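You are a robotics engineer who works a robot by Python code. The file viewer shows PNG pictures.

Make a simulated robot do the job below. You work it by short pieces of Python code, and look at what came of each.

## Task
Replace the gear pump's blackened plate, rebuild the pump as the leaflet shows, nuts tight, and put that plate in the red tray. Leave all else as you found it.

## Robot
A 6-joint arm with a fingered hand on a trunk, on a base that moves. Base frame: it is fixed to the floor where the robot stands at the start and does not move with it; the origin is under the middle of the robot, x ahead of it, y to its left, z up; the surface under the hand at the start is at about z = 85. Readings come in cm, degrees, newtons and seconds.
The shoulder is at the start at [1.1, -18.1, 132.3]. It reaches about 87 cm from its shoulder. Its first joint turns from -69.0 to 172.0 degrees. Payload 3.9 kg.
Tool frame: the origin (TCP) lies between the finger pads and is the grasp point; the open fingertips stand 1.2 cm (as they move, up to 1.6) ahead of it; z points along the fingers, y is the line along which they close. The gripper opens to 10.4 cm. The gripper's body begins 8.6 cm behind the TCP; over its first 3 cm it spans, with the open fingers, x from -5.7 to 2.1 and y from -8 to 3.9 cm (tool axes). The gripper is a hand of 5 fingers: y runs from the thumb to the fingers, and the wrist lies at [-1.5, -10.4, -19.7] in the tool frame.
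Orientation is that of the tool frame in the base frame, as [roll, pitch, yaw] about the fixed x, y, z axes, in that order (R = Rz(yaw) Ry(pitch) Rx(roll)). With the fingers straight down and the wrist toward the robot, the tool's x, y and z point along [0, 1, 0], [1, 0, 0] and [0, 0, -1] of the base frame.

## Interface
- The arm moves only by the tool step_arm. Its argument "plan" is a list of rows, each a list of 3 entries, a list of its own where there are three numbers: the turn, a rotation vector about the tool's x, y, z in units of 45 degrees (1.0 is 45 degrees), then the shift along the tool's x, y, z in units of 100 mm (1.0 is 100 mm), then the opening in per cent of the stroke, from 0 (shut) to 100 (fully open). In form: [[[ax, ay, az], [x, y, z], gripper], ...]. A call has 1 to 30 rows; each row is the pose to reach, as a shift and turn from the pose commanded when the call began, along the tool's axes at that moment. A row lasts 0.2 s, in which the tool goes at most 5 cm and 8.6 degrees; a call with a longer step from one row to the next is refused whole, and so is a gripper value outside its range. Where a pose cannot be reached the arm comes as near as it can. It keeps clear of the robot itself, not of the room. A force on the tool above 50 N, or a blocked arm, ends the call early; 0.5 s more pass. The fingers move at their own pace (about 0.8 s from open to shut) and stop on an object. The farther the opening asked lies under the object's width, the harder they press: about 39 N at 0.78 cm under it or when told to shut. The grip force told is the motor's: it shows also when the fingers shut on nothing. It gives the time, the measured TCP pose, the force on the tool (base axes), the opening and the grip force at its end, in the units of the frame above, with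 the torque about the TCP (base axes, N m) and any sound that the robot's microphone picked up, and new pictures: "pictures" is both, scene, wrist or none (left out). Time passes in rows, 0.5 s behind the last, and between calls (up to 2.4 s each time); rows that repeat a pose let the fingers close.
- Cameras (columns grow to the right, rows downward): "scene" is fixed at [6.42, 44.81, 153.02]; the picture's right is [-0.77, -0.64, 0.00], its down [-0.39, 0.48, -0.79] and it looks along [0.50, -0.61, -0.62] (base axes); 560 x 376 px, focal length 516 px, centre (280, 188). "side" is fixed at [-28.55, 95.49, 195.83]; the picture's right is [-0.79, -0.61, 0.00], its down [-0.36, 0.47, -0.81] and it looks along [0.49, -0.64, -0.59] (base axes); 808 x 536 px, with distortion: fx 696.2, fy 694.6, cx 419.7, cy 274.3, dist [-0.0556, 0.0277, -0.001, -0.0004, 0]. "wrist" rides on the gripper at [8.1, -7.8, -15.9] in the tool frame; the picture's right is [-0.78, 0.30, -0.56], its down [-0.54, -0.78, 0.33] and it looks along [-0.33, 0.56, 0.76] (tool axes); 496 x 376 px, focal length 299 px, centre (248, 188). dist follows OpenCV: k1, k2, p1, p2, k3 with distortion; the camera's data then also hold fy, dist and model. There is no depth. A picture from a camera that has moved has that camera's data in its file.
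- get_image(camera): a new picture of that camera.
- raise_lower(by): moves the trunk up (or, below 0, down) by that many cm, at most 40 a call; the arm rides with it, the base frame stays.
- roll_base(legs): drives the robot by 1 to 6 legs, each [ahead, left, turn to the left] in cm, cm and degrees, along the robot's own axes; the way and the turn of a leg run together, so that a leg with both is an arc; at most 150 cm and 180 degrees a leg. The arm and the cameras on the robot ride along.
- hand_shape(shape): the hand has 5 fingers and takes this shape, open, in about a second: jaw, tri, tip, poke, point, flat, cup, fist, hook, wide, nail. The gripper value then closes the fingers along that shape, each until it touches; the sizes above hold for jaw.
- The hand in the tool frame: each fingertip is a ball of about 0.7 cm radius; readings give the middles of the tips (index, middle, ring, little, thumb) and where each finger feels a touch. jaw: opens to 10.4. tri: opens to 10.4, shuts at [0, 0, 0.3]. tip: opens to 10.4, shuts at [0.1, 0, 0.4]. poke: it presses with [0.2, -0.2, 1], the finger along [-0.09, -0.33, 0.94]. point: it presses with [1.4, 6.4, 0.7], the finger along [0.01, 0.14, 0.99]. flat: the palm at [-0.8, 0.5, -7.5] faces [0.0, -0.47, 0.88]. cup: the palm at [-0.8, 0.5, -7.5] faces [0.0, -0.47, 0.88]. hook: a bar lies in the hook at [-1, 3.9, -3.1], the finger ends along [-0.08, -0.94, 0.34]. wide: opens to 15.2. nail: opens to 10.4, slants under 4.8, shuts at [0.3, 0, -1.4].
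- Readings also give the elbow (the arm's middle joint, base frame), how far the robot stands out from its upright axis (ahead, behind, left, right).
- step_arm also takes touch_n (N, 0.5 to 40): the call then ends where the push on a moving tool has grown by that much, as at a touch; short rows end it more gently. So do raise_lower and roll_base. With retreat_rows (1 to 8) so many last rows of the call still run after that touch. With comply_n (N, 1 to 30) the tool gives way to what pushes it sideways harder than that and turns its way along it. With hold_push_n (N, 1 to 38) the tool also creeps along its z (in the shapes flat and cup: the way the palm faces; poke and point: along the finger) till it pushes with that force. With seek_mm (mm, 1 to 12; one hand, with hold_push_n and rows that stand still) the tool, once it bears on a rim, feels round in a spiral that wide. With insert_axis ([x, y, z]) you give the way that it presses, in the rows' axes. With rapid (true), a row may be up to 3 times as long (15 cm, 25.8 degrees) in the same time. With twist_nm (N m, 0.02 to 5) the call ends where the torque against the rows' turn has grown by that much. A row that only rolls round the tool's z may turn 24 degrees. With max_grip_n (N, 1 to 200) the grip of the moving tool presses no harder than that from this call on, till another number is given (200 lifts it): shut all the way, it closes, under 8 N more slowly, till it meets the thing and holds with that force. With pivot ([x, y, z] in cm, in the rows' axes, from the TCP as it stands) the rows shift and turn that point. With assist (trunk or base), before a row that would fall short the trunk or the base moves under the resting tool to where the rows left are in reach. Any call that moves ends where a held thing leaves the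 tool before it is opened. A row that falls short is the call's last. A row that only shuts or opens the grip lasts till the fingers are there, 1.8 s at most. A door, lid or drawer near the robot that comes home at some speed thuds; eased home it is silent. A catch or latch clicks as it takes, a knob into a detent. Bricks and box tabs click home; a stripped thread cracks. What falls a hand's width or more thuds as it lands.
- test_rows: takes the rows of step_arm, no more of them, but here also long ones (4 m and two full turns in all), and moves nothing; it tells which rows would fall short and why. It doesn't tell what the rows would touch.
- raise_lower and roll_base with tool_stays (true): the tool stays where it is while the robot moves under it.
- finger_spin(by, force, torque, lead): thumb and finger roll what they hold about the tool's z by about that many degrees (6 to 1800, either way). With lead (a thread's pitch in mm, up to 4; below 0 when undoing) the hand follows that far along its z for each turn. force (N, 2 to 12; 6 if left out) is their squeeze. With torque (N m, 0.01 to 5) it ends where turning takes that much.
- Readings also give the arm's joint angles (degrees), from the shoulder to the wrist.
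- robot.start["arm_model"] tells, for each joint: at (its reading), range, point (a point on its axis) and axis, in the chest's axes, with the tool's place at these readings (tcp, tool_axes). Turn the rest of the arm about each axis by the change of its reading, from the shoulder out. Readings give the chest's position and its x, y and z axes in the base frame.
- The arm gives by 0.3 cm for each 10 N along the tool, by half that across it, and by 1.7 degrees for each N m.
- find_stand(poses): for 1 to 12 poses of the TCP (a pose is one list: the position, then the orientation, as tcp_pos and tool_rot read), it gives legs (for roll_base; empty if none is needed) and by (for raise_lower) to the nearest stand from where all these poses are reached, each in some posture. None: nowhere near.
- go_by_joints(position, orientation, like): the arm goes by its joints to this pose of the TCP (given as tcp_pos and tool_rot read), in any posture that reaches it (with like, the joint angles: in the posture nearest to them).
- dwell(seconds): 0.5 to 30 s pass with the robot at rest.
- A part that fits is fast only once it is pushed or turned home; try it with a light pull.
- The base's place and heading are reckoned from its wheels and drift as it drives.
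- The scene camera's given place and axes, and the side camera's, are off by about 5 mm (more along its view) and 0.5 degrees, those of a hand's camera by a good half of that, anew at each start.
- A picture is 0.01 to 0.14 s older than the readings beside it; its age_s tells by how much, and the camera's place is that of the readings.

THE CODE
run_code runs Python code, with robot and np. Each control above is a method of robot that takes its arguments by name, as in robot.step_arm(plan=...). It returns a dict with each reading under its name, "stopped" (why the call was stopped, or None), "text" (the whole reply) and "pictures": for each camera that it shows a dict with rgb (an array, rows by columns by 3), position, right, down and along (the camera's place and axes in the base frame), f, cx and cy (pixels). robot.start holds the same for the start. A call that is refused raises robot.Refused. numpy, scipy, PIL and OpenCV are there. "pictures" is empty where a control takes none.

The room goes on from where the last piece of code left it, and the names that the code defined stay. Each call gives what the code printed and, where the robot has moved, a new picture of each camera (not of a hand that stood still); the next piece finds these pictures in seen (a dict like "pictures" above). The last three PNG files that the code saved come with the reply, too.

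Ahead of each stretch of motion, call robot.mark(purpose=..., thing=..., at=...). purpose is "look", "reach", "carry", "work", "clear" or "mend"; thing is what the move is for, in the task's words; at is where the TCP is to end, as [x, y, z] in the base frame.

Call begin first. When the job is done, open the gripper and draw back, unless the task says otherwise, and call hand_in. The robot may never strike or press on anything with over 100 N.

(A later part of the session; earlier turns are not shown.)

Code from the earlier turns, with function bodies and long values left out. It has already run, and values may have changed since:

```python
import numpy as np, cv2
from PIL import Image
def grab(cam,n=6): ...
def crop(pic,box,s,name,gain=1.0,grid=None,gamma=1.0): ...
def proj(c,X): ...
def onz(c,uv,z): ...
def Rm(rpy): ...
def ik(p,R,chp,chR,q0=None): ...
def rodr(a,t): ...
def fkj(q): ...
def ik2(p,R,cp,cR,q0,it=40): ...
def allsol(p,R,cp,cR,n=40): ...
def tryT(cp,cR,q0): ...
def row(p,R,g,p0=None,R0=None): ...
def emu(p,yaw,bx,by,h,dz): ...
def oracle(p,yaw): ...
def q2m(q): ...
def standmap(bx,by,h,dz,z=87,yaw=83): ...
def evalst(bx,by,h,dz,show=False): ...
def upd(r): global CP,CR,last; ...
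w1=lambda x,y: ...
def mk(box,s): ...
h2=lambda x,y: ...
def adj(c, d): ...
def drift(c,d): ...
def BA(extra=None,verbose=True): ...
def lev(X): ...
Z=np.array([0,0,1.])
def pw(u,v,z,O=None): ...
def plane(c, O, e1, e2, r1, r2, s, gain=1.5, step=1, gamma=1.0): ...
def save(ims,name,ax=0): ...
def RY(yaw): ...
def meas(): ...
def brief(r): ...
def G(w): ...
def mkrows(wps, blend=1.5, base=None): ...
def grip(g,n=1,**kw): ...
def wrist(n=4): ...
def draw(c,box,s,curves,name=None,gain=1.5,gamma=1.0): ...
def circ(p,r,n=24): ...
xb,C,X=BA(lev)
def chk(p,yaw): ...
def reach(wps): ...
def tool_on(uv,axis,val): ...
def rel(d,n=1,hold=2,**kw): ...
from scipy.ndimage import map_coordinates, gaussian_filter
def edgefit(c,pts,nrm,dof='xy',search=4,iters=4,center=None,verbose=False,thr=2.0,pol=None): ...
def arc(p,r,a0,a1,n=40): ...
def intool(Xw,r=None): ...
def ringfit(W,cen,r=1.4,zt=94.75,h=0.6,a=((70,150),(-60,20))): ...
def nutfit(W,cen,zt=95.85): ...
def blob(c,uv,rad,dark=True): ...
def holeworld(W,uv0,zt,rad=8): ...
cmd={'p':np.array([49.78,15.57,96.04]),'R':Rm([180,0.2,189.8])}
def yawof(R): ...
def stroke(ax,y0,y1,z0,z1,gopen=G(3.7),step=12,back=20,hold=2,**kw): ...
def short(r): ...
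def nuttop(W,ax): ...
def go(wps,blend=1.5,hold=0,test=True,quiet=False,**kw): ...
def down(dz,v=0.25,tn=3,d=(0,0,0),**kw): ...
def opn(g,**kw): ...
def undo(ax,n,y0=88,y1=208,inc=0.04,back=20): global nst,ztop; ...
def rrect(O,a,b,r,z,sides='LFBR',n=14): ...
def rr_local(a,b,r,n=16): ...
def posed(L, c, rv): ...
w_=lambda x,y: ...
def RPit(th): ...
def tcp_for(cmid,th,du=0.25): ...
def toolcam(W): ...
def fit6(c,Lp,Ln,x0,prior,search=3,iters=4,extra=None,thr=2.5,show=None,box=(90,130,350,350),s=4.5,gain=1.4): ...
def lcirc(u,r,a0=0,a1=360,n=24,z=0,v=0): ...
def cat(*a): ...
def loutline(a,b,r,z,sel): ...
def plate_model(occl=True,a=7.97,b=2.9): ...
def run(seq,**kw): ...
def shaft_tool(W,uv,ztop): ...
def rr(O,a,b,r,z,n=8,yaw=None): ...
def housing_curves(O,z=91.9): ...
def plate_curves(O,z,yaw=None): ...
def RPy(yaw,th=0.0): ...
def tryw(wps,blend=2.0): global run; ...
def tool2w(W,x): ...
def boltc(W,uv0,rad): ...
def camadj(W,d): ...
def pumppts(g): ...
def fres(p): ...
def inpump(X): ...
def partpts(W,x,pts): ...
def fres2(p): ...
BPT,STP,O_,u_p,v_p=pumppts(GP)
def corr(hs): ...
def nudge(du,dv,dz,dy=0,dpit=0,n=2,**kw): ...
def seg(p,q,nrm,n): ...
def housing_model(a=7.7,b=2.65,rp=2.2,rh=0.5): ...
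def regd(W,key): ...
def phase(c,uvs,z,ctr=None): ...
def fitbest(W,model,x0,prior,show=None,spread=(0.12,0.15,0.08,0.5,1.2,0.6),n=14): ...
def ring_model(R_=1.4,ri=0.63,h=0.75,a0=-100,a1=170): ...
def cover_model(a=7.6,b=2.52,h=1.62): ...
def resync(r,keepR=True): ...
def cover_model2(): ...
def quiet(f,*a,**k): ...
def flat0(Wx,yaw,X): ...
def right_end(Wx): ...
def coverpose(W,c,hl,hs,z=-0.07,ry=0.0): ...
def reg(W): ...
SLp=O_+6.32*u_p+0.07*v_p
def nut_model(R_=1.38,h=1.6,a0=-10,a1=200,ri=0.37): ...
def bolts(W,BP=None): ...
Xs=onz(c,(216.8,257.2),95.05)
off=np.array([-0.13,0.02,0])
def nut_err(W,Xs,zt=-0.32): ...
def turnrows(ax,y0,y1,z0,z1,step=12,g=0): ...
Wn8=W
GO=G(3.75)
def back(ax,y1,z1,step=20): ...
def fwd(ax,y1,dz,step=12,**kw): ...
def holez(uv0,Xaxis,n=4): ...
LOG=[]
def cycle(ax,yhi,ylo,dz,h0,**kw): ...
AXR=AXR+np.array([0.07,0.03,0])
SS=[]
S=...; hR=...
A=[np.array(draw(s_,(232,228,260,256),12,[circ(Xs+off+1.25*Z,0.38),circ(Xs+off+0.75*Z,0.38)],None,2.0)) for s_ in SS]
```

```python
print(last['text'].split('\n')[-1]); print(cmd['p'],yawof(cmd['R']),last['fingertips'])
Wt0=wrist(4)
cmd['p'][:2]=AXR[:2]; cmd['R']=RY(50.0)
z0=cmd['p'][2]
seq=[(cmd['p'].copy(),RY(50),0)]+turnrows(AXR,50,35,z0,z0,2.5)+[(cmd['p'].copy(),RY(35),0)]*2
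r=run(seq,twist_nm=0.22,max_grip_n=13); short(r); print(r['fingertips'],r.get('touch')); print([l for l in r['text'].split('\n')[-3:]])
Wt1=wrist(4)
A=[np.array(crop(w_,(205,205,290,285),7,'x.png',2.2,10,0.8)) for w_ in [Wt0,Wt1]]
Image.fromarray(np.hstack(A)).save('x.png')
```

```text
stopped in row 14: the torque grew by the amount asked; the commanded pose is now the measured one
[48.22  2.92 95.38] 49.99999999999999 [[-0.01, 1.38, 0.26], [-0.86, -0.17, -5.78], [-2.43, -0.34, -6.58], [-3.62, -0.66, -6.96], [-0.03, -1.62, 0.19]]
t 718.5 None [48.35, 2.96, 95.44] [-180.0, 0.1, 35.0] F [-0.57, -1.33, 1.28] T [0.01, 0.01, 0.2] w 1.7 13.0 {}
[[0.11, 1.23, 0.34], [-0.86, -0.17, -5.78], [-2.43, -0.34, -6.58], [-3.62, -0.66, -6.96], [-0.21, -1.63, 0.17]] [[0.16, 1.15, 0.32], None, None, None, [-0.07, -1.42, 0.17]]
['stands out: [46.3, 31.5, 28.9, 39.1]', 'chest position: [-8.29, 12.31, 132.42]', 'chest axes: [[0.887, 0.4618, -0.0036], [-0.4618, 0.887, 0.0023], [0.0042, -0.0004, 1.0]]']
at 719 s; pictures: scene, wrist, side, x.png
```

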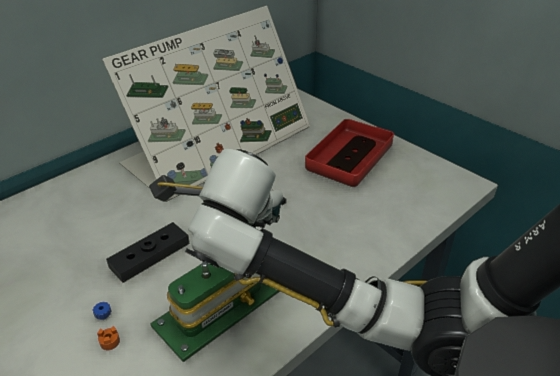

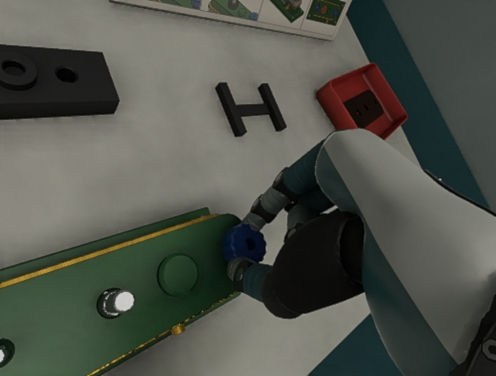

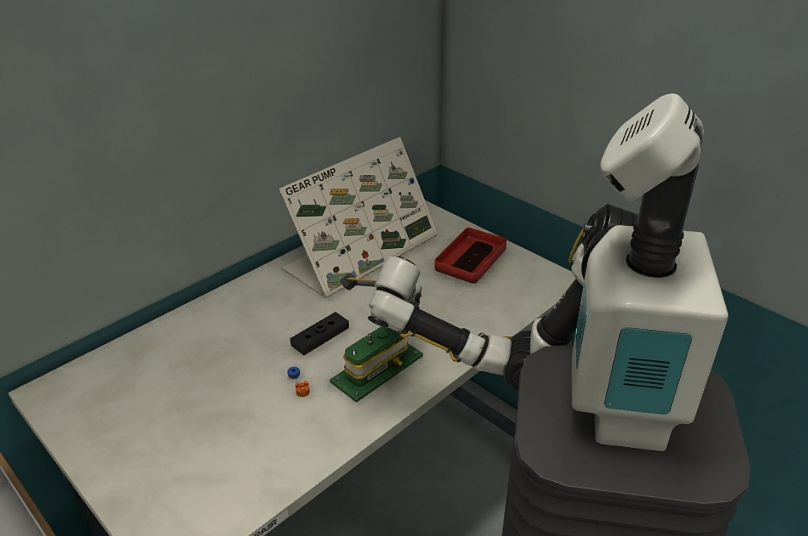

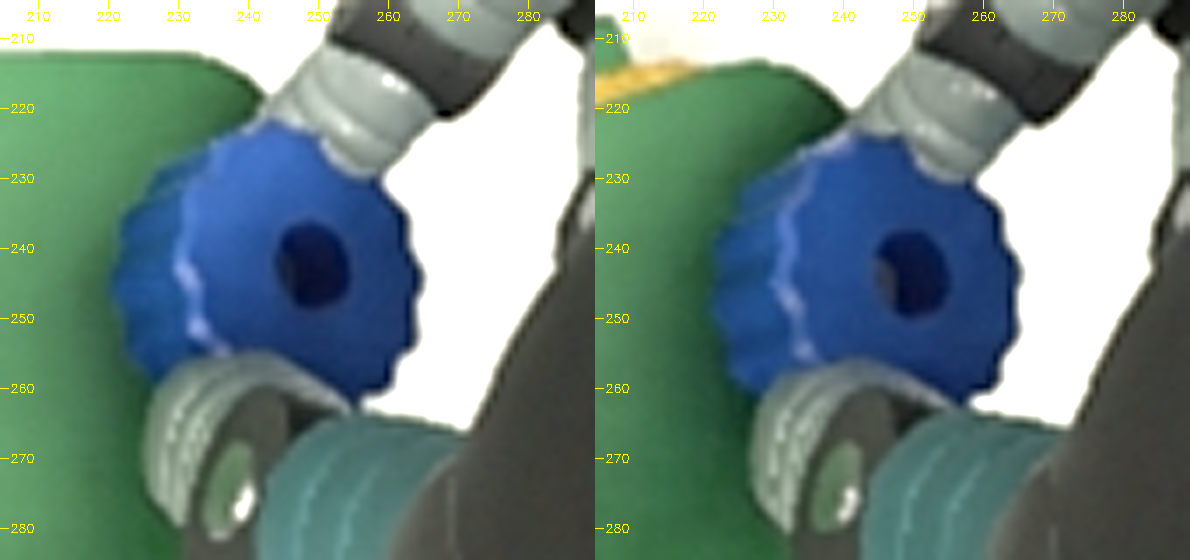

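```python
def lobephase(Wx,zt=-0.35,N=None,a0=150,a1=275,verbose=False):
    tc=toolcam(Wx); hb=blob(Wx,(250,242.5),8); C_=onz(tc,hb,zt)
    im=Wx['f32'].astype(float); bl=(im[...,2]-0.5*(im[...,0]+im[...,1]))/(im.mean(-1)+10); lum=im.mean(-1)
    an=np.radians(np.arange(a0,a1,2.0)); rs=np.arange(1.05,1.7,0.01); out=[]
    for a_ in an:
        P_=C_+np.c_[rs*np.cos(a_),rs*np.sin(a_),0*rs]; uv=proj(tc,P_)
        v=map_coordinates(lum,[uv[:,1],uv[:,0]],order=1); lo_,hi_=v[:8].mean(),v[-8:].mean()
        if hi_-lo_<60: out.append(np.nan); continue
        out.append(rs[-1]-np.clip((v-lo_)/(hi_-lo_),0,1).sum()*0.01)
    out=np.array(out); ok=np.isfinite(out); res={}
    for n_ in ([N] if N else [10,12,14,16]):
        A_=np.c_[np.ones(ok.sum()),np.cos(an[ok]),np.sin(an[ok]),np.cos(n_*an[ok]),np.sin(n_*an[ok])]
        co=np.linalg.lstsq(A_,out[ok],rcond=None)[0]; res[n_]=(np.hypot(co[3],co[4]),np.degrees(np.arctan2(co[4],co[3]))/n_,np.std(out[ok]-A_@co),int(ok.sum()))
    if verbose: print({k:np.round(v,3).tolist() for k,v in res.items()})
    n_=N or 12; ph=res[n_][1]; yaw=Wx['rot'][2]
    return (yaw-ph)%(360/n_), ph
for w_ in [Wn8,Wt0,Wt1]:
    print(lobephase(w_,verbose=True,a0=140,a1=240),w_['rot'][2])
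```

```text
{10: [0.021, 9.519, 0.027, 40.0], 12: [0.037, 7.252, 0.015, 40.0], 14: [0.042, 5.786, 0.009, 40.0], 16: [0.021, 4.897, 0.026, 40.0]}
(np.float64(0.648007214481094), np.float64(7.251992785518905)) 37.9
{10: [0.029, 6.427, 0.019, 33.0], 12: [0.04, 3.612, 0.008, 33.0], 14: [0.038, 2.301, 0.011, 33.0], 16: [0.024, 0.684, 0.022, 33.0]}
(np.float64(16.388132040739556), np.float64(3.611867959260445)) 50.0
{10: [0.02, -0.6, 0.022, 32.0], 12: [0.036, -1.991, 0.011, 32.0], 14: [0.035, -3.18, 0.009, 32.0], 16: [0.026, -3.84, 0.018, 32.0]}
(np.float64(6.990806361332616), np.float64(-1.9908063613326163)) 35.0
at 719 s; pictures: none, as the robot has not moved
```

```python
r=back(AXR,100,cmd['p'][2]); short(r)
Wt2=wrist(4); print(lobephase(Wt2,N=14,a0=140,a1=240,verbose=True))
z0=cmd['p'][2]
seq=[(cmd['p'].copy(),RY(100),0)]+turnrows(AXR,100,37,z0,z0,3.0)
r=run(seq,twist_nm=0.33,max_grip_n=14); short(r); print(r['fingertips'],r.get('touch'))
Wt3=wrist(4); print(lobephase(Wt3,N=14,a0=140,a1=240,verbose=True)); print(lobephase(Wt1,N=14,a0=140,a1=240),lobephase(Wt0,N=14,a0=140,a1=240))
A=[np.array(crop(w_,(205,205,290,285),7,'x.png',2.2,10,0.8)) for w_ in [Wt2,Wt3]]
Image.fromarray(np.hstack(A)).save('x.png')
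```

```text
t 721.5 None [48.11, 2.93, 95.42] [179.8, 0.0, 99.6] F [0.5, -0.5, 0.1] T [0.03, -0.02, 0.02] w 3.98 0.1 {}
{14: [0.037, 12.276, 0.008, 46.0]}
(np.float64(10.181193817745573), np.float64(12.27594903939727))
t 727.7 stopped in row 14: the torque grew by the amount asked; the commanded pose is now the measured one [48.34, 2.99, 95.34] [-179.9, -0.1, 65.5] F [0.0, -0.6, 0.5] T [-0.01, -0.03, 0.31] w 2.09 14.4 {}
[[0.09, 1.5, 0.39], [-0.86, -0.21, -5.86], [-2.58, -0.35, -6.52], [-3.67, -0.48, -7.01], [-0.3, -2.03, 0.28]] [[-0.02, 1.25, 0.41], None, None, None, [-0.08, -1.46, 0.32]]
{14: [0.043, -11.482, 0.01, 37.0]}
(np.float64(25.55392722823879), np.float64(-11.482498656810225))
(np.float64(12.465770690609375), np.float64(-3.180056404895088)) (np.float64(21.984424084657697), np.float64(2.301290201056587))
at 728 s; pictures: scene, wrist, side, x.png
```

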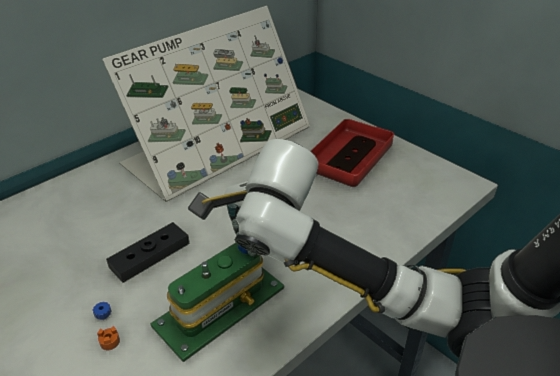

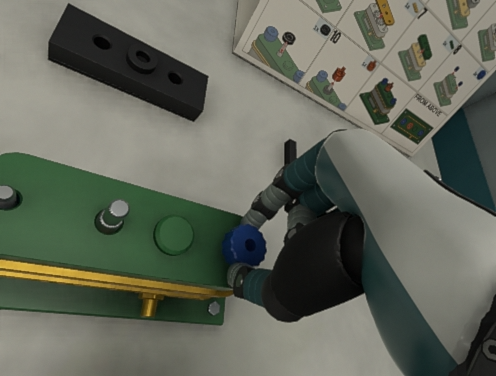

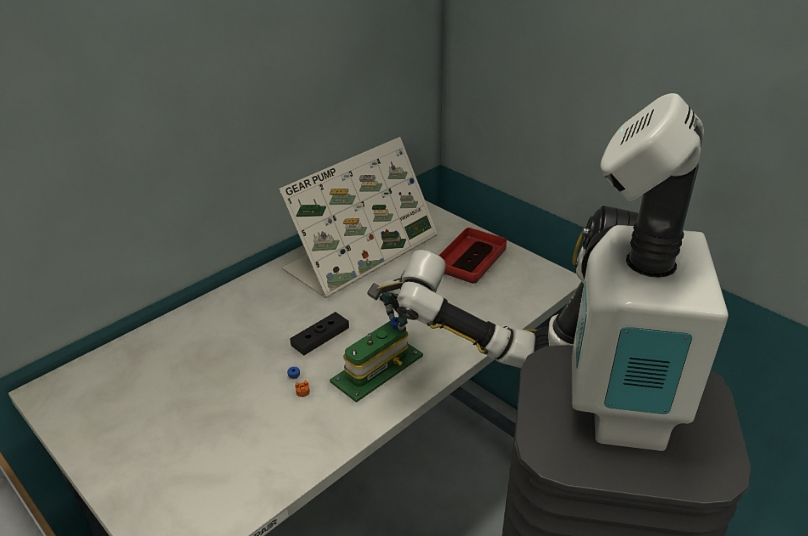

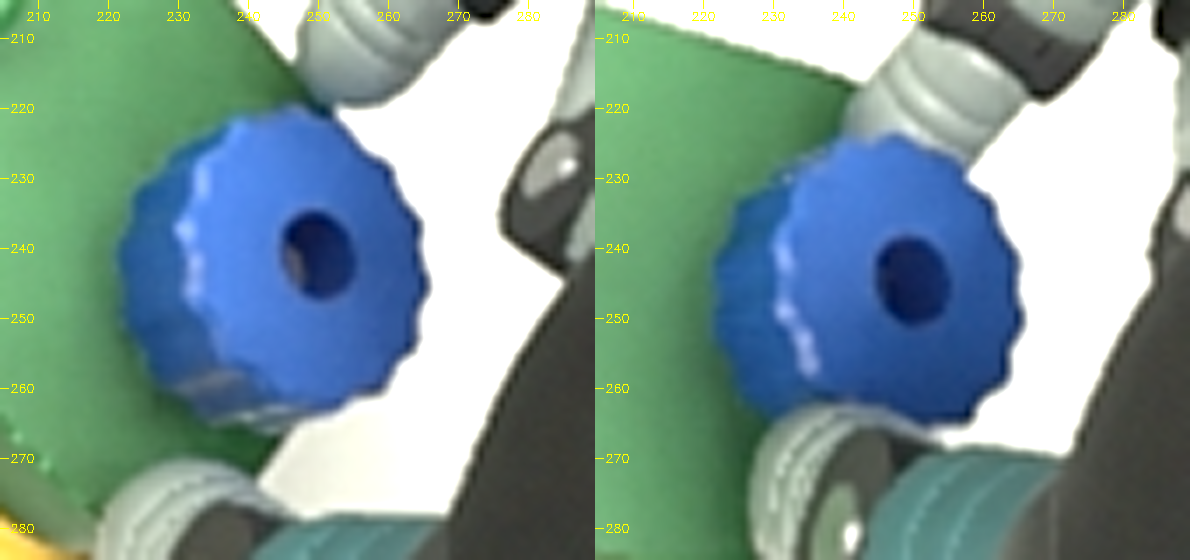

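```python
NLp=np.array([62.5,22.49,0])
robot.mark(purpose='clear',thing='blue nut',at=list(cmd['p']+3.5*Z))
cmd['R']=RY(65.5); p0=cmd['p'].copy()
r=run([(p0,cmd['R'],GO)],max_grip_n=8); short(r)
Wt4=wrist(4); print(lobephase(Wt4,N=14,a0=140,a1=240))
robot.mark(purpose='reach',thing='blue nut',at=list(NLp+86.5*Z))
path=[(np.array([p0[0],p0[1],98.8]),RY(70),G(3.9),1.6),(np.array([55,9,98.8]),RY(95),None,3.0),(NLp+93*Z,RY(130),None,3.0),(NLp+88.5*Z,RY(130),None,1.0)]
t=tryw(path,1.3); print(t); assert t.startswith('ok')
r=go(path,blend=1.3)
W=wrist(4); Wn9=W; print(r['fingertips'])
hb=blob(W,(238,247),9); print(hb,[np.round(onz(toolcam(W),hb,z),2) for z in [1.2,1.4,1.6]])
a=crop(W,(170,190,310,320),7,'w.png',1.6,10)
h,S=holez((245.5,241),None); print(h)
b=draw(S,(160,225,280,330),8,[circ(Xs+off+0.75*Z,0.38)],'s.png',1.6)
```

```text
t 729.7 None [48.24, 3.0, 95.44] [-179.9, -0.1, 65.0] F [-0.04, -0.18, 0.05] T [-0.03, 0.02, 0.0] w 3.76 0.1 {}
(np.float64(24.543770415975544), np.float64(-10.97234184454698))
ok 18 rows
t 734.3 None [62.55, 22.59, 88.6] [180.0, -0.1, 129.7] F [0.4, -0.5, -1.2] T [0.04, 0.01, 0.0] w 3.85 0.1 {}
   meas-cmd [0.05 0.1  0.1 ] touch None
[[0.02, 2.54, 0.4], [-0.86, -0.38, -4.74], [-2.46, -0.74, -5.48], [-3.6, -0.87, -6.31], [-0.03, -2.82, 0.32]]
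[232.62 251.27] [array([ 0.26, -0.55,  1.2 ]), array([ 0.17, -0.46,  1.4 ]), array([ 0.07, -0.37,  1.6 ])]
[250.02 236.99]
at 734 s; pictures: scene, wrist, side, w.png, s.png
```

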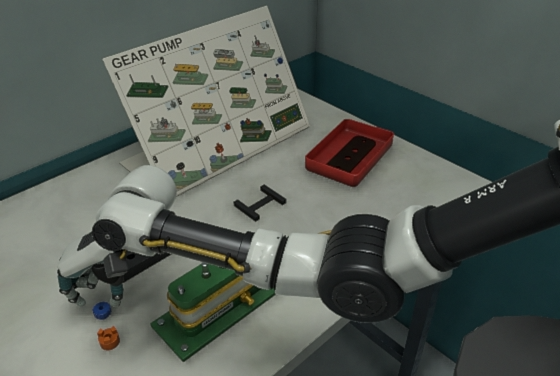

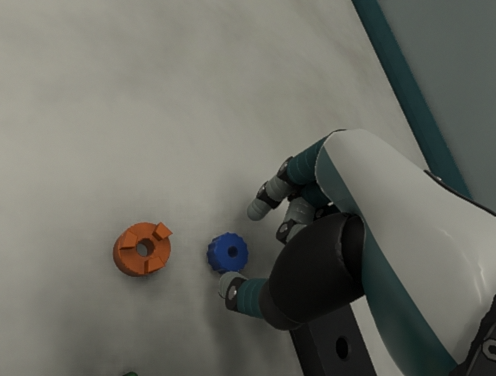

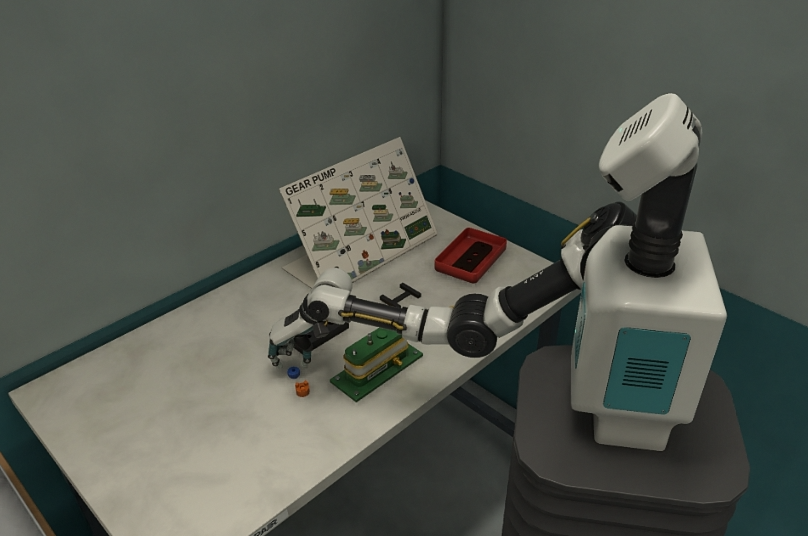

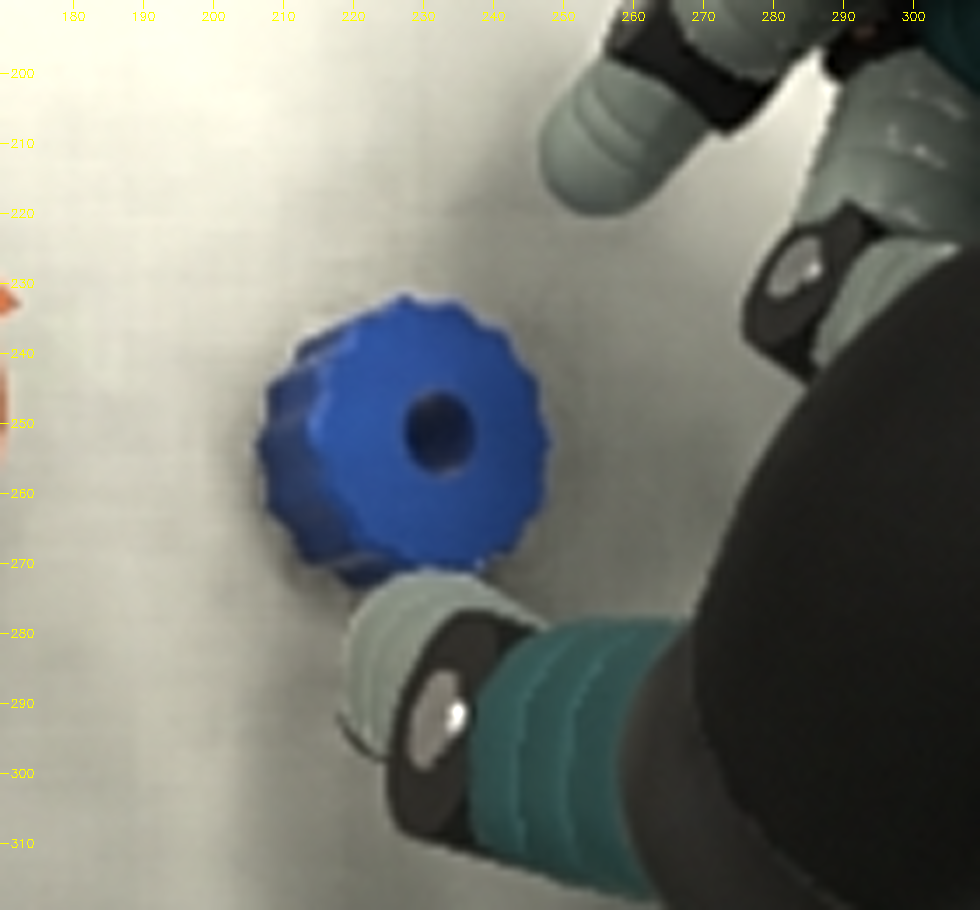

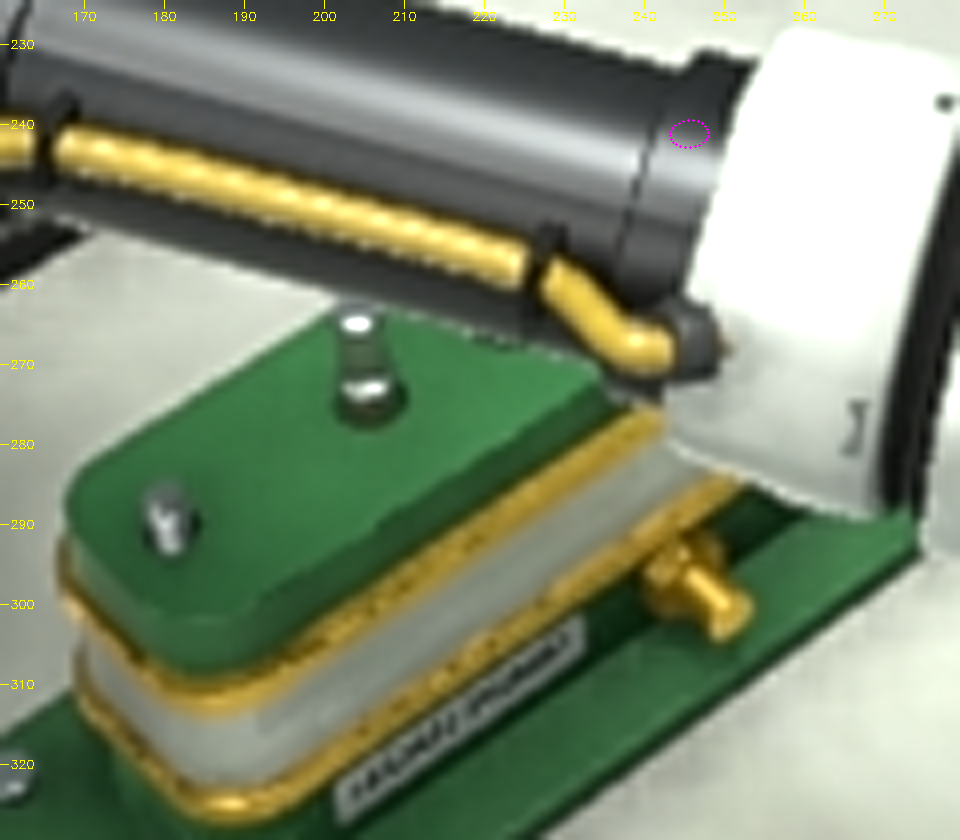

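```python
d=cmd['R']@np.array([-0.02,-0.24,0])
r=down(2.05,0.5,3,d=d)
W=wrist(4); Wn10=W
a=crop(W,(190,190,310,310),7,'w.png',1.6,10)
hb=blob(W,(250,242),8); print(hb)
```

```text
t 735.7 None [62.45, 22.37, 86.62] [180.0, -0.1, 129.7] F [-0.1, 0.0, -0.8] T [0.01, -0.05, 0.01] w 3.85 0.0 {}
   touch None
[249.68 242.55]
at 736 s; pictures: scene, wrist, side, w.png
```

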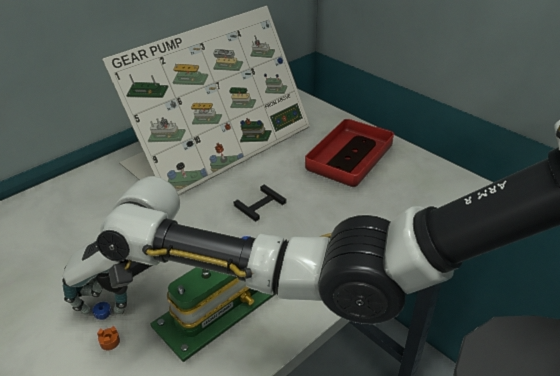

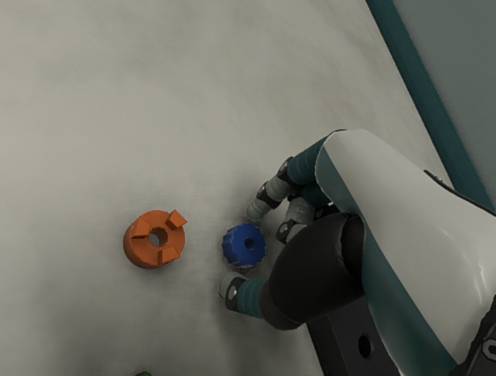

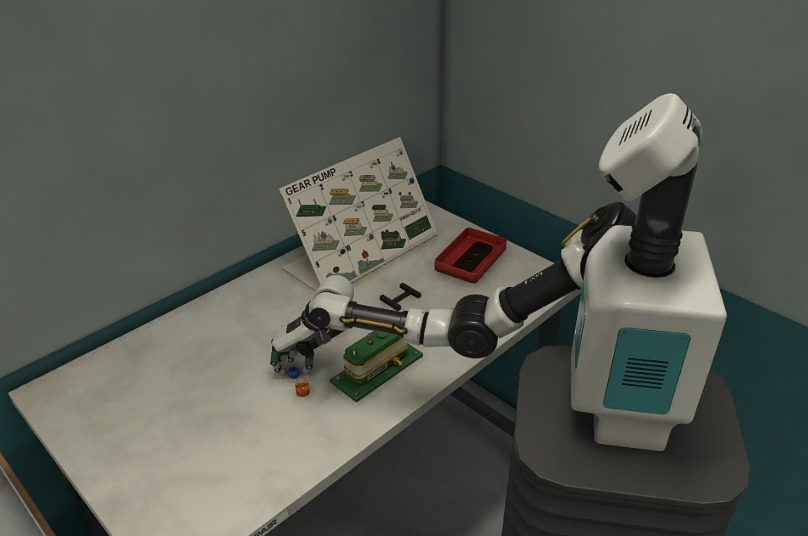

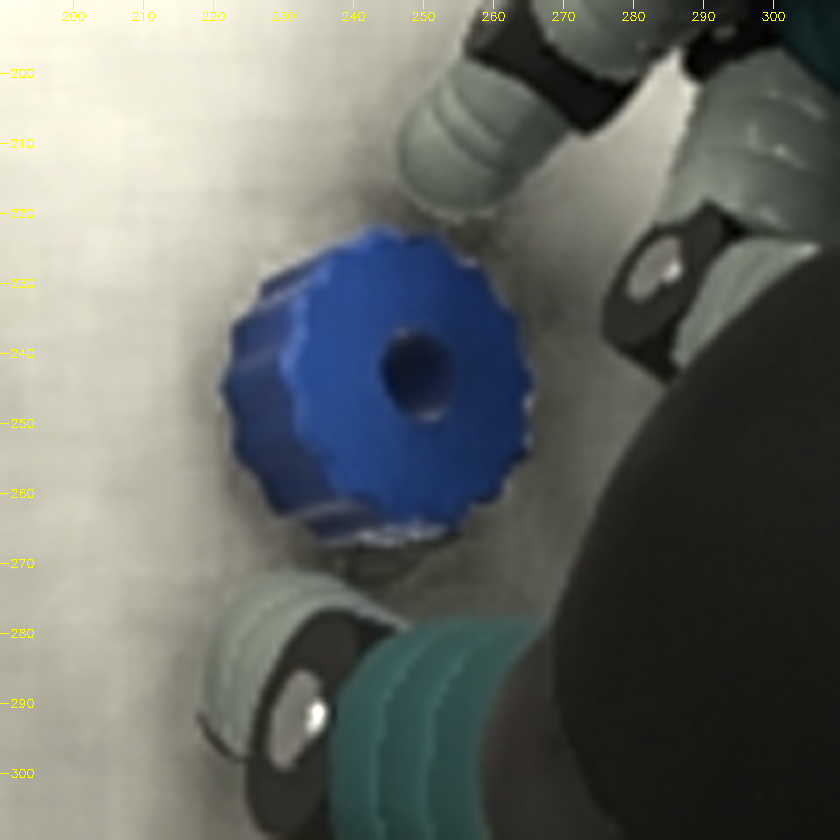

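```python
p0=cmd['p'].copy()
path=[(p0+1.0*Z,None,None,0.6),(p0+7*Z,RY(145),None,2.2),(np.array([56,19,99.3]),RY(175),None,2.5),(SLp+100.0*Z,RY(206),None,2.0),(SLp+99.3*Z,RY(206),None,0.4)]
t=tryw(path,1.3); print(t); assert t.startswith('ok')
r=run([(cmd['p'],cmd['R'],0)]*3,max_grip_n=8); short(r); print(r['fingertips'],r.get('touch'))
robot.mark(purpose='carry',thing='blue nut',at=list(SLp+96.0*Z))
r=go(path,blend=1.3); print(r['fingertips'],r['joint angles'],[l for l in r['text'].split('\n') if 'allow' in l])
W=wrist(4); Wn11=W
print([(i,np.round(c_,1),round(q,2)) for i,c_,q in bolts(W)])
XsL=STP.copy()
e,c=nut_err(W,XsL)
a=draw(c,(170,190,310,320),7,[circ(XsL,0.3),circ(SLp+93.9*Z,0.55)],'w.png',1.6)
```

```text
ok 17 rows
t 737.7 None [62.44, 22.34, 86.57] [180.0, -0.1, 129.7] F [-0.13, -0.14, 0.13] T [-0.01, -0.02, 0.04] w 1.9 8.0 {}
[[0.03, 1.53, 0.5], [-0.85, -0.31, -5.66], [-2.48, -0.63, -6.44], [-3.59, -0.71, -6.94], [-0.03, -1.99, 0.34]] [[0.04, 1.11, 0.4], None, None, None, [-0.1, -1.51, 0.27]]
t 741.5 None [49.7, 15.69, 99.53] [179.9, 0.3, -154.4] F [-0.2, 0.4, 0.5] T [0.02, 0.02, 0.0] w 1.9 7.9 {}
   meas-cmd [0.   0.   0.23] touch [[-0.02, 1.1, 0.48], None, None, None, [-0.14, -1.53, 0.29]]
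[[0.03, 1.53, 0.5], [-0.83, -0.19, -5.85], [-2.51, -0.47, -6.55], [-3.73, -0.58, -6.92], [-0.03, -1.99, 0.34]] [36.1, 17.7, 0.0, 87.1, 58.7, -115.2, -68.3] ["joints allow a turn about the tool's z of: [120.0, 0.0]"]
[(1, array([178.8, 227.5]), np.float64(0.89))]
reg 1 [ 0.03  0.2   0.1   0.08 -0.   -0.02]
hole [248.8 245.7] [ 0.06 -0.34 -0.32] tcp [49.66 15.85 99.64] nut bottom [49.76 15.52 98.26] err [-0.06  0.17]
at 741 s; pictures: scene, wrist, side, w.png
```

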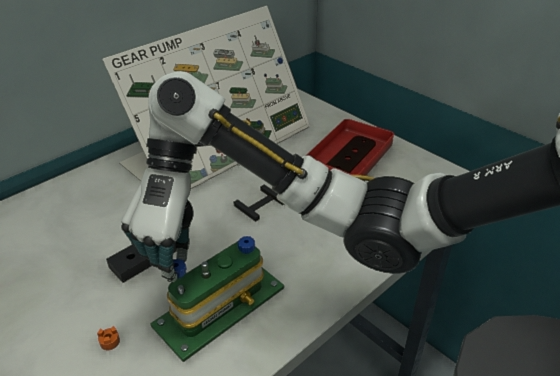

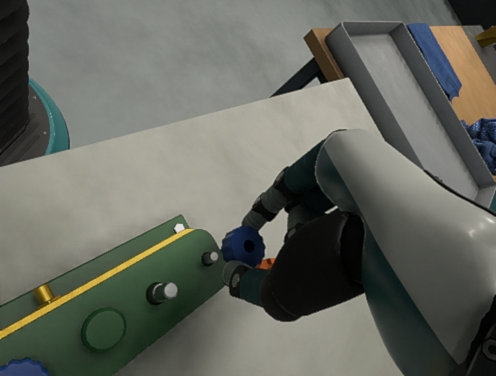

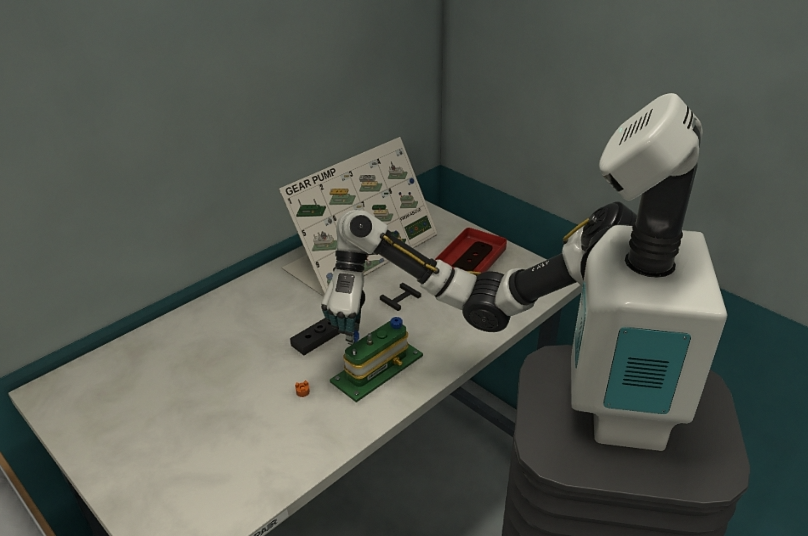

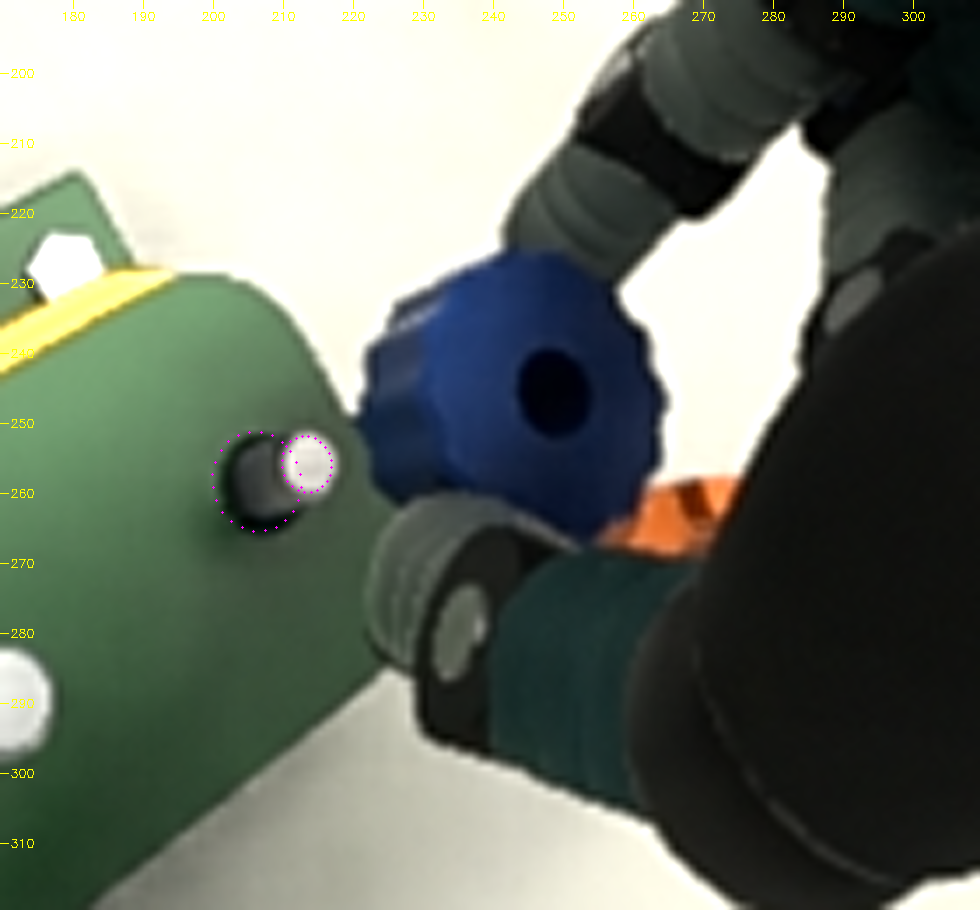

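```python
hs=blob(W,(214,256),6,dark=False); hd=blob(W,(170.5,289.5),10,dark=False); print(hs,hd)
XsL=onz(c,hs,95.07); Xd=onz(c,hd,96.64); print(inpump(XsL),inpump(Xd))
e,c=nut_err(W,XsL,-0.28)
r=down(2.45,0.5,3,d=np.array([e[0],e[1]-0.02,0]))
W=wrist(4); Wn12=W
pred=proj(W,Xd[None])[0]; hd=blob(W,pred,11,dark=False); Xd2=onz(W,hd,96.64); print(pred,hd,Xd2-Xd)
tc=toolcam(W); Rc=np.array([W['right'],W['down'],W['along']]).T; Rt=Rc@np.array([tc['right'],tc['down'],tc['along']]); pt=np.array(W['position'])-Rt@np.array(tc['position'])
hb=blob(W,(249,245),8); nt=onz(tc,hb,-0.28); Xn=pt+Rt@(nt+np.array([0,0,1.7]))-(Xd2-Xd)
print('tcp',pt,'nut',nt,Xn,'err',(XsL-Xn)[:2])
a=draw(W,(150,190,310,320),6,[circ(XsL+Xd2-Xd,0.3),circ(Xd2,0.4),circ(XsL+Xd2-Xd-1.15*Z,0.55)],'w.png',1.6)
S=adj(grab('scene',5),xb[6:12])
b=draw(S,(160,255,200,300),18,[circ(XsL+off,0.3),circ(XsL+off+2.3*Z,0.38)],'s.png',1.8)
```

```text
[213.71 255.68] [170.21 289.44]
[ 6.36  0.08 95.07] [ 1.76  0.08 96.64]
reg 1 [ 0.03  0.2   0.1   0.08 -0.   -0.02]
hole [248.8 245.7] [ 0.04 -0.32 -0.28] tcp [49.66 15.85 99.64] nut bottom [49.77 15.55 98.22] err [-0.05  0.17]
t 742.9 None [49.53, 15.91, 96.98] [179.9, -0.3, -154.5] F [0.7, 0.1, -0.4] T [0.02, 0.01, 0.01] w 1.9 7.8 {}
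   touch [[-0.06, 1.14, 0.43], None, None, None, [-0.11, -1.57, 0.24]]
[185.4  289.32] [183.56 289.3 ] [-0.07 -0.08  0.  ]
tcp [49.58 16.03 97.09] nut [ 0.04 -0.32 -0.28] [49.74 15.8  95.67] err [-0.03 -0.07]
at 743 s; pictures: scene, wrist, side, w.png, s.png
```

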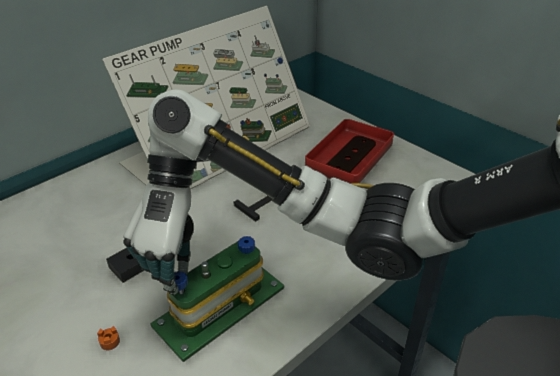

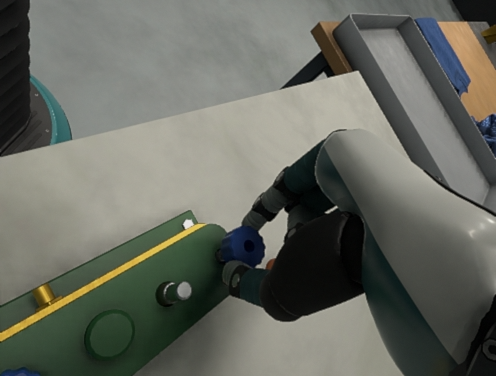

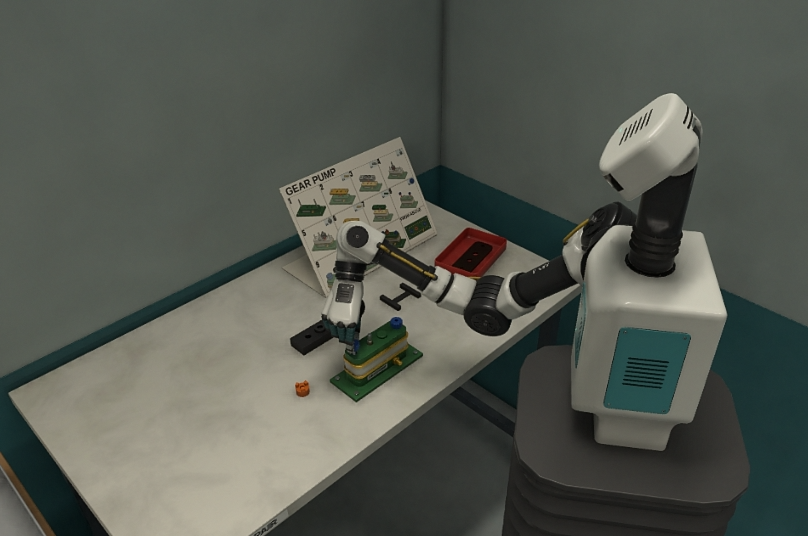

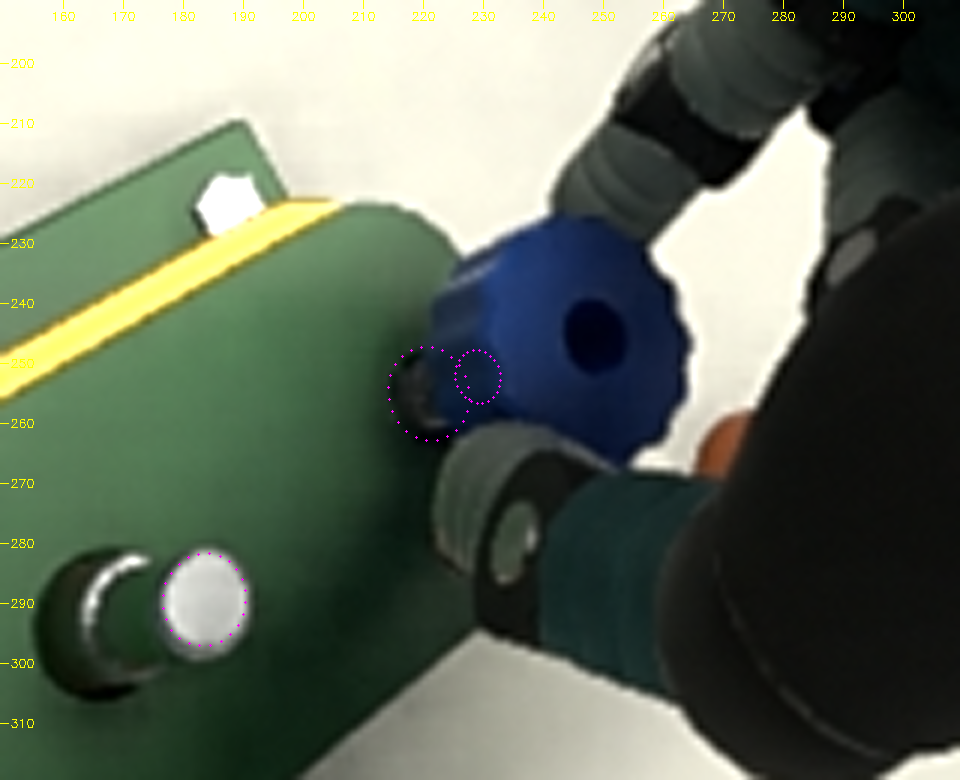

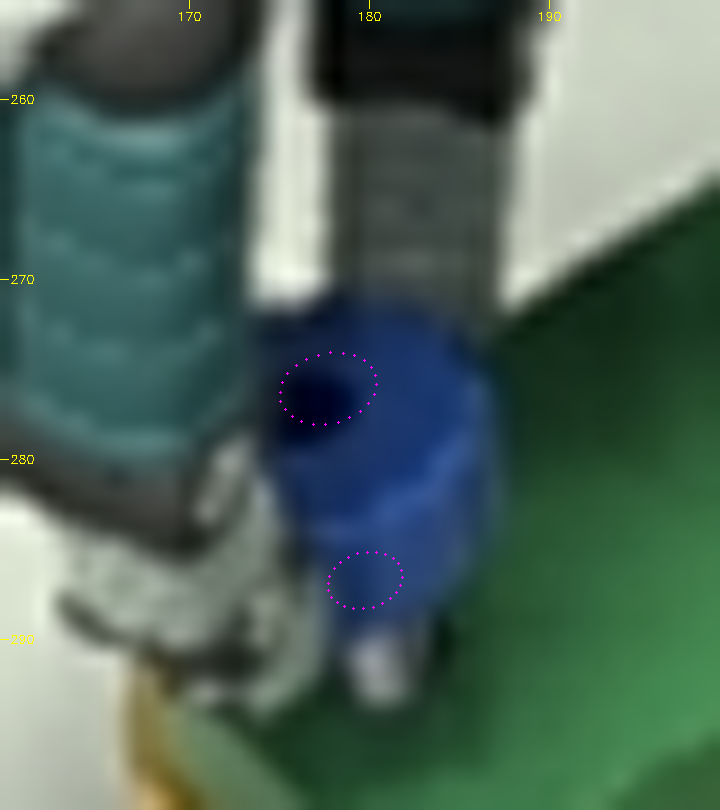

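```python
import inspect
from PIL import Image
W=wrist(3)
e,c=nut_err(W,XsL,-0.28)
S=adj(grab('scene',4),xb[6:12])
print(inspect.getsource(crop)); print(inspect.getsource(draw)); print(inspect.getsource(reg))
Image.fromarray(np.clip(W['f32'],0,255).astype(np.uint8)).resize((992,752),Image.LANCZOS).save('w.png')
Image.fromarray(np.clip(S['f32'],0,255).astype(np.uint8)[230:350,130:290]).resize((960,720),Image.LANCZOS).save('s.png')
```

```text
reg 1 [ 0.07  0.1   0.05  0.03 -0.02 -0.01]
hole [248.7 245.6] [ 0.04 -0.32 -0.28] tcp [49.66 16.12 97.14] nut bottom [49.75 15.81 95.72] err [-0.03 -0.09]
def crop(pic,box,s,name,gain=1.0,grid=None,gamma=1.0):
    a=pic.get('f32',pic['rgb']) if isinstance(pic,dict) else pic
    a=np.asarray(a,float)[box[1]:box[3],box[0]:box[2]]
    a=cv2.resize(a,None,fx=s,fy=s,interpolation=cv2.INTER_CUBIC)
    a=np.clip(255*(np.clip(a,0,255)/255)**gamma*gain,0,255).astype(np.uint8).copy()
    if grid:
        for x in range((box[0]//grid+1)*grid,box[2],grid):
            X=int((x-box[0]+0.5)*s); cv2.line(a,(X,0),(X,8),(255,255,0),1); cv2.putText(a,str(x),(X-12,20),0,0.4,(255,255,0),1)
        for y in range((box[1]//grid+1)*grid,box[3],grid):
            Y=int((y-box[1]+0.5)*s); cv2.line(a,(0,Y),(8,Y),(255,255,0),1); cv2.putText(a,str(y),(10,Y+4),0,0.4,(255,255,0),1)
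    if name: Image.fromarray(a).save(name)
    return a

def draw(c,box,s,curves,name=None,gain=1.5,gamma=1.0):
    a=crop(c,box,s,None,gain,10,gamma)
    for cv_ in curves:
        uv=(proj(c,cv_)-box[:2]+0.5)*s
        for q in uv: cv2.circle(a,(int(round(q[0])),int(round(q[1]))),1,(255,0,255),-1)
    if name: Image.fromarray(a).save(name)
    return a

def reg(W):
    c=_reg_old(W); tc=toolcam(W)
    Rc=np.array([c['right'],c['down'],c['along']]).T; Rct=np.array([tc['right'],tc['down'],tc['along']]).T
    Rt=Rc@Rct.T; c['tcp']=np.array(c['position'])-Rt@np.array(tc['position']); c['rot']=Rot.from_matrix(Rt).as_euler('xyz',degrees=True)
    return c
at 743 s; pictures: w.png, s.png
```

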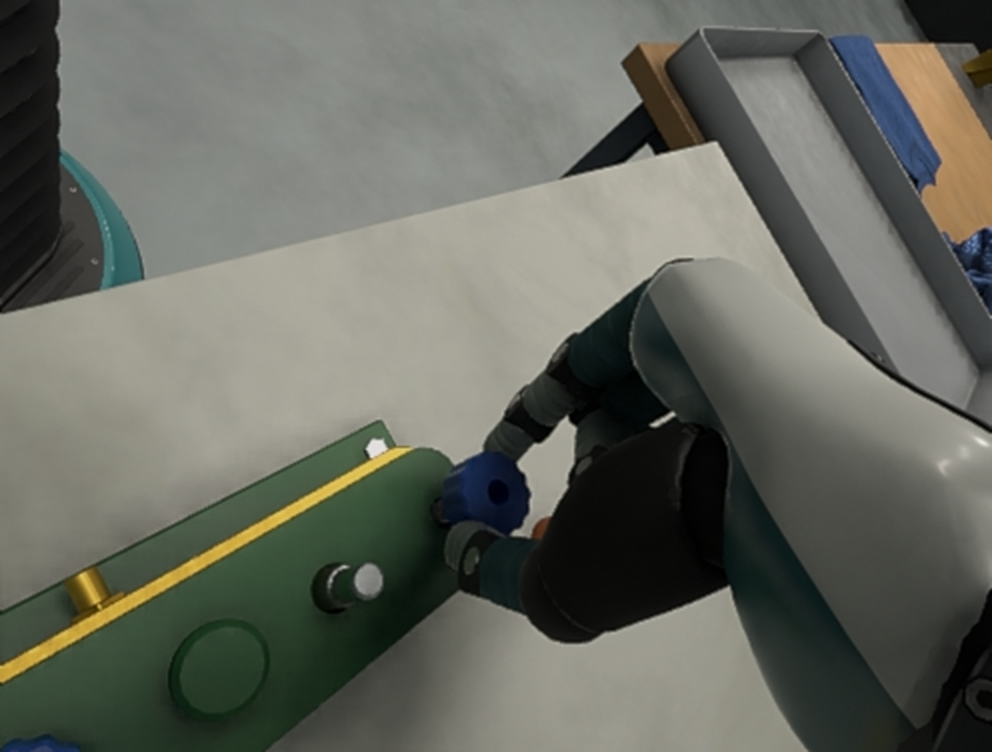

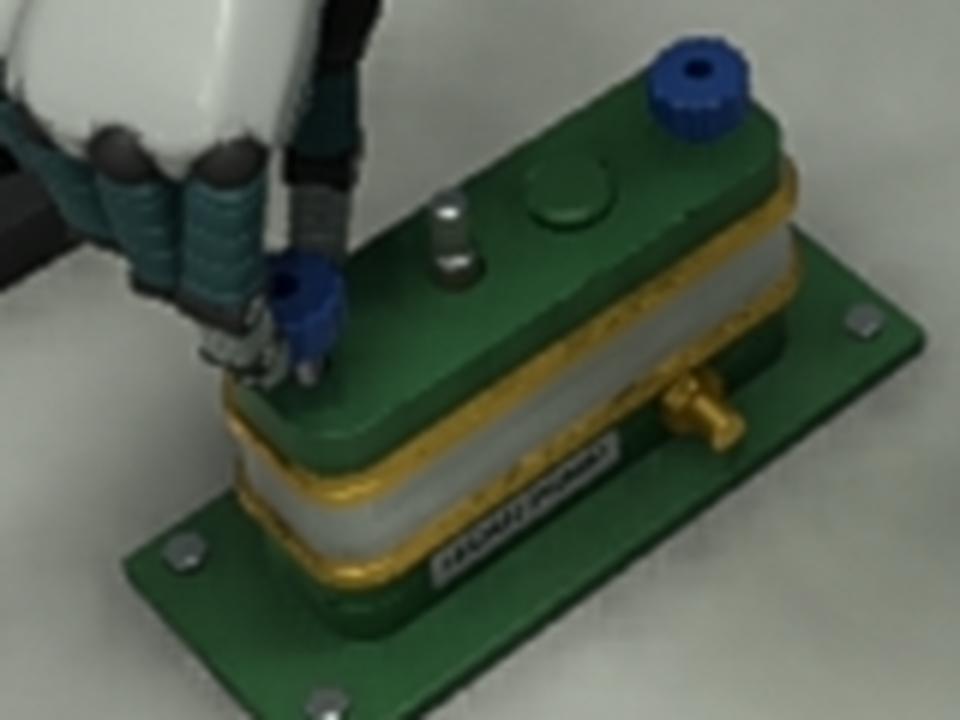

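```python
r=down(1.6,0.16,2.5,d=[-0.04,-0.1,0])
print(cmd['p'])
W=wrist(3); e,c=nut_err(W,XsL,-0.28)
S=adj(grab('scene',4),xb[6:12])
crop(W,(190,190,310,300),8,'w.png',1.4)
crop(S,(150,255,220,315),12,'s.png',1.4)
```

```text
t 744.7 stopped in row 6: the force on the tool changed by as much as was asked; the commanded pose now lies on the row's line, as far along as the tool got [49.65, 15.8, 96.4] [179.9, -0.2, -154.5] F [-0.5, -0.2, 0.6] T [-0.04, -0.03, -0.02] w 1.9 7.8 {}
   touch [[0.07, 1.07, 0.42], None, None, None, [-0.05, -1.48, 0.32]]
[49.6  15.74 96.4 ]
reg 1 [ 0.05  0.06  0.04  0.02 -0.01 -0.01]
hole [248.1 246.2] [ 0.08 -0.38 -0.28] tcp [49.61 16.03 96.53] nut bottom [49.7  15.65 95.11] err [0.02 0.07]
at 745 s; pictures: scene, wrist, side, w.png, s.png
```

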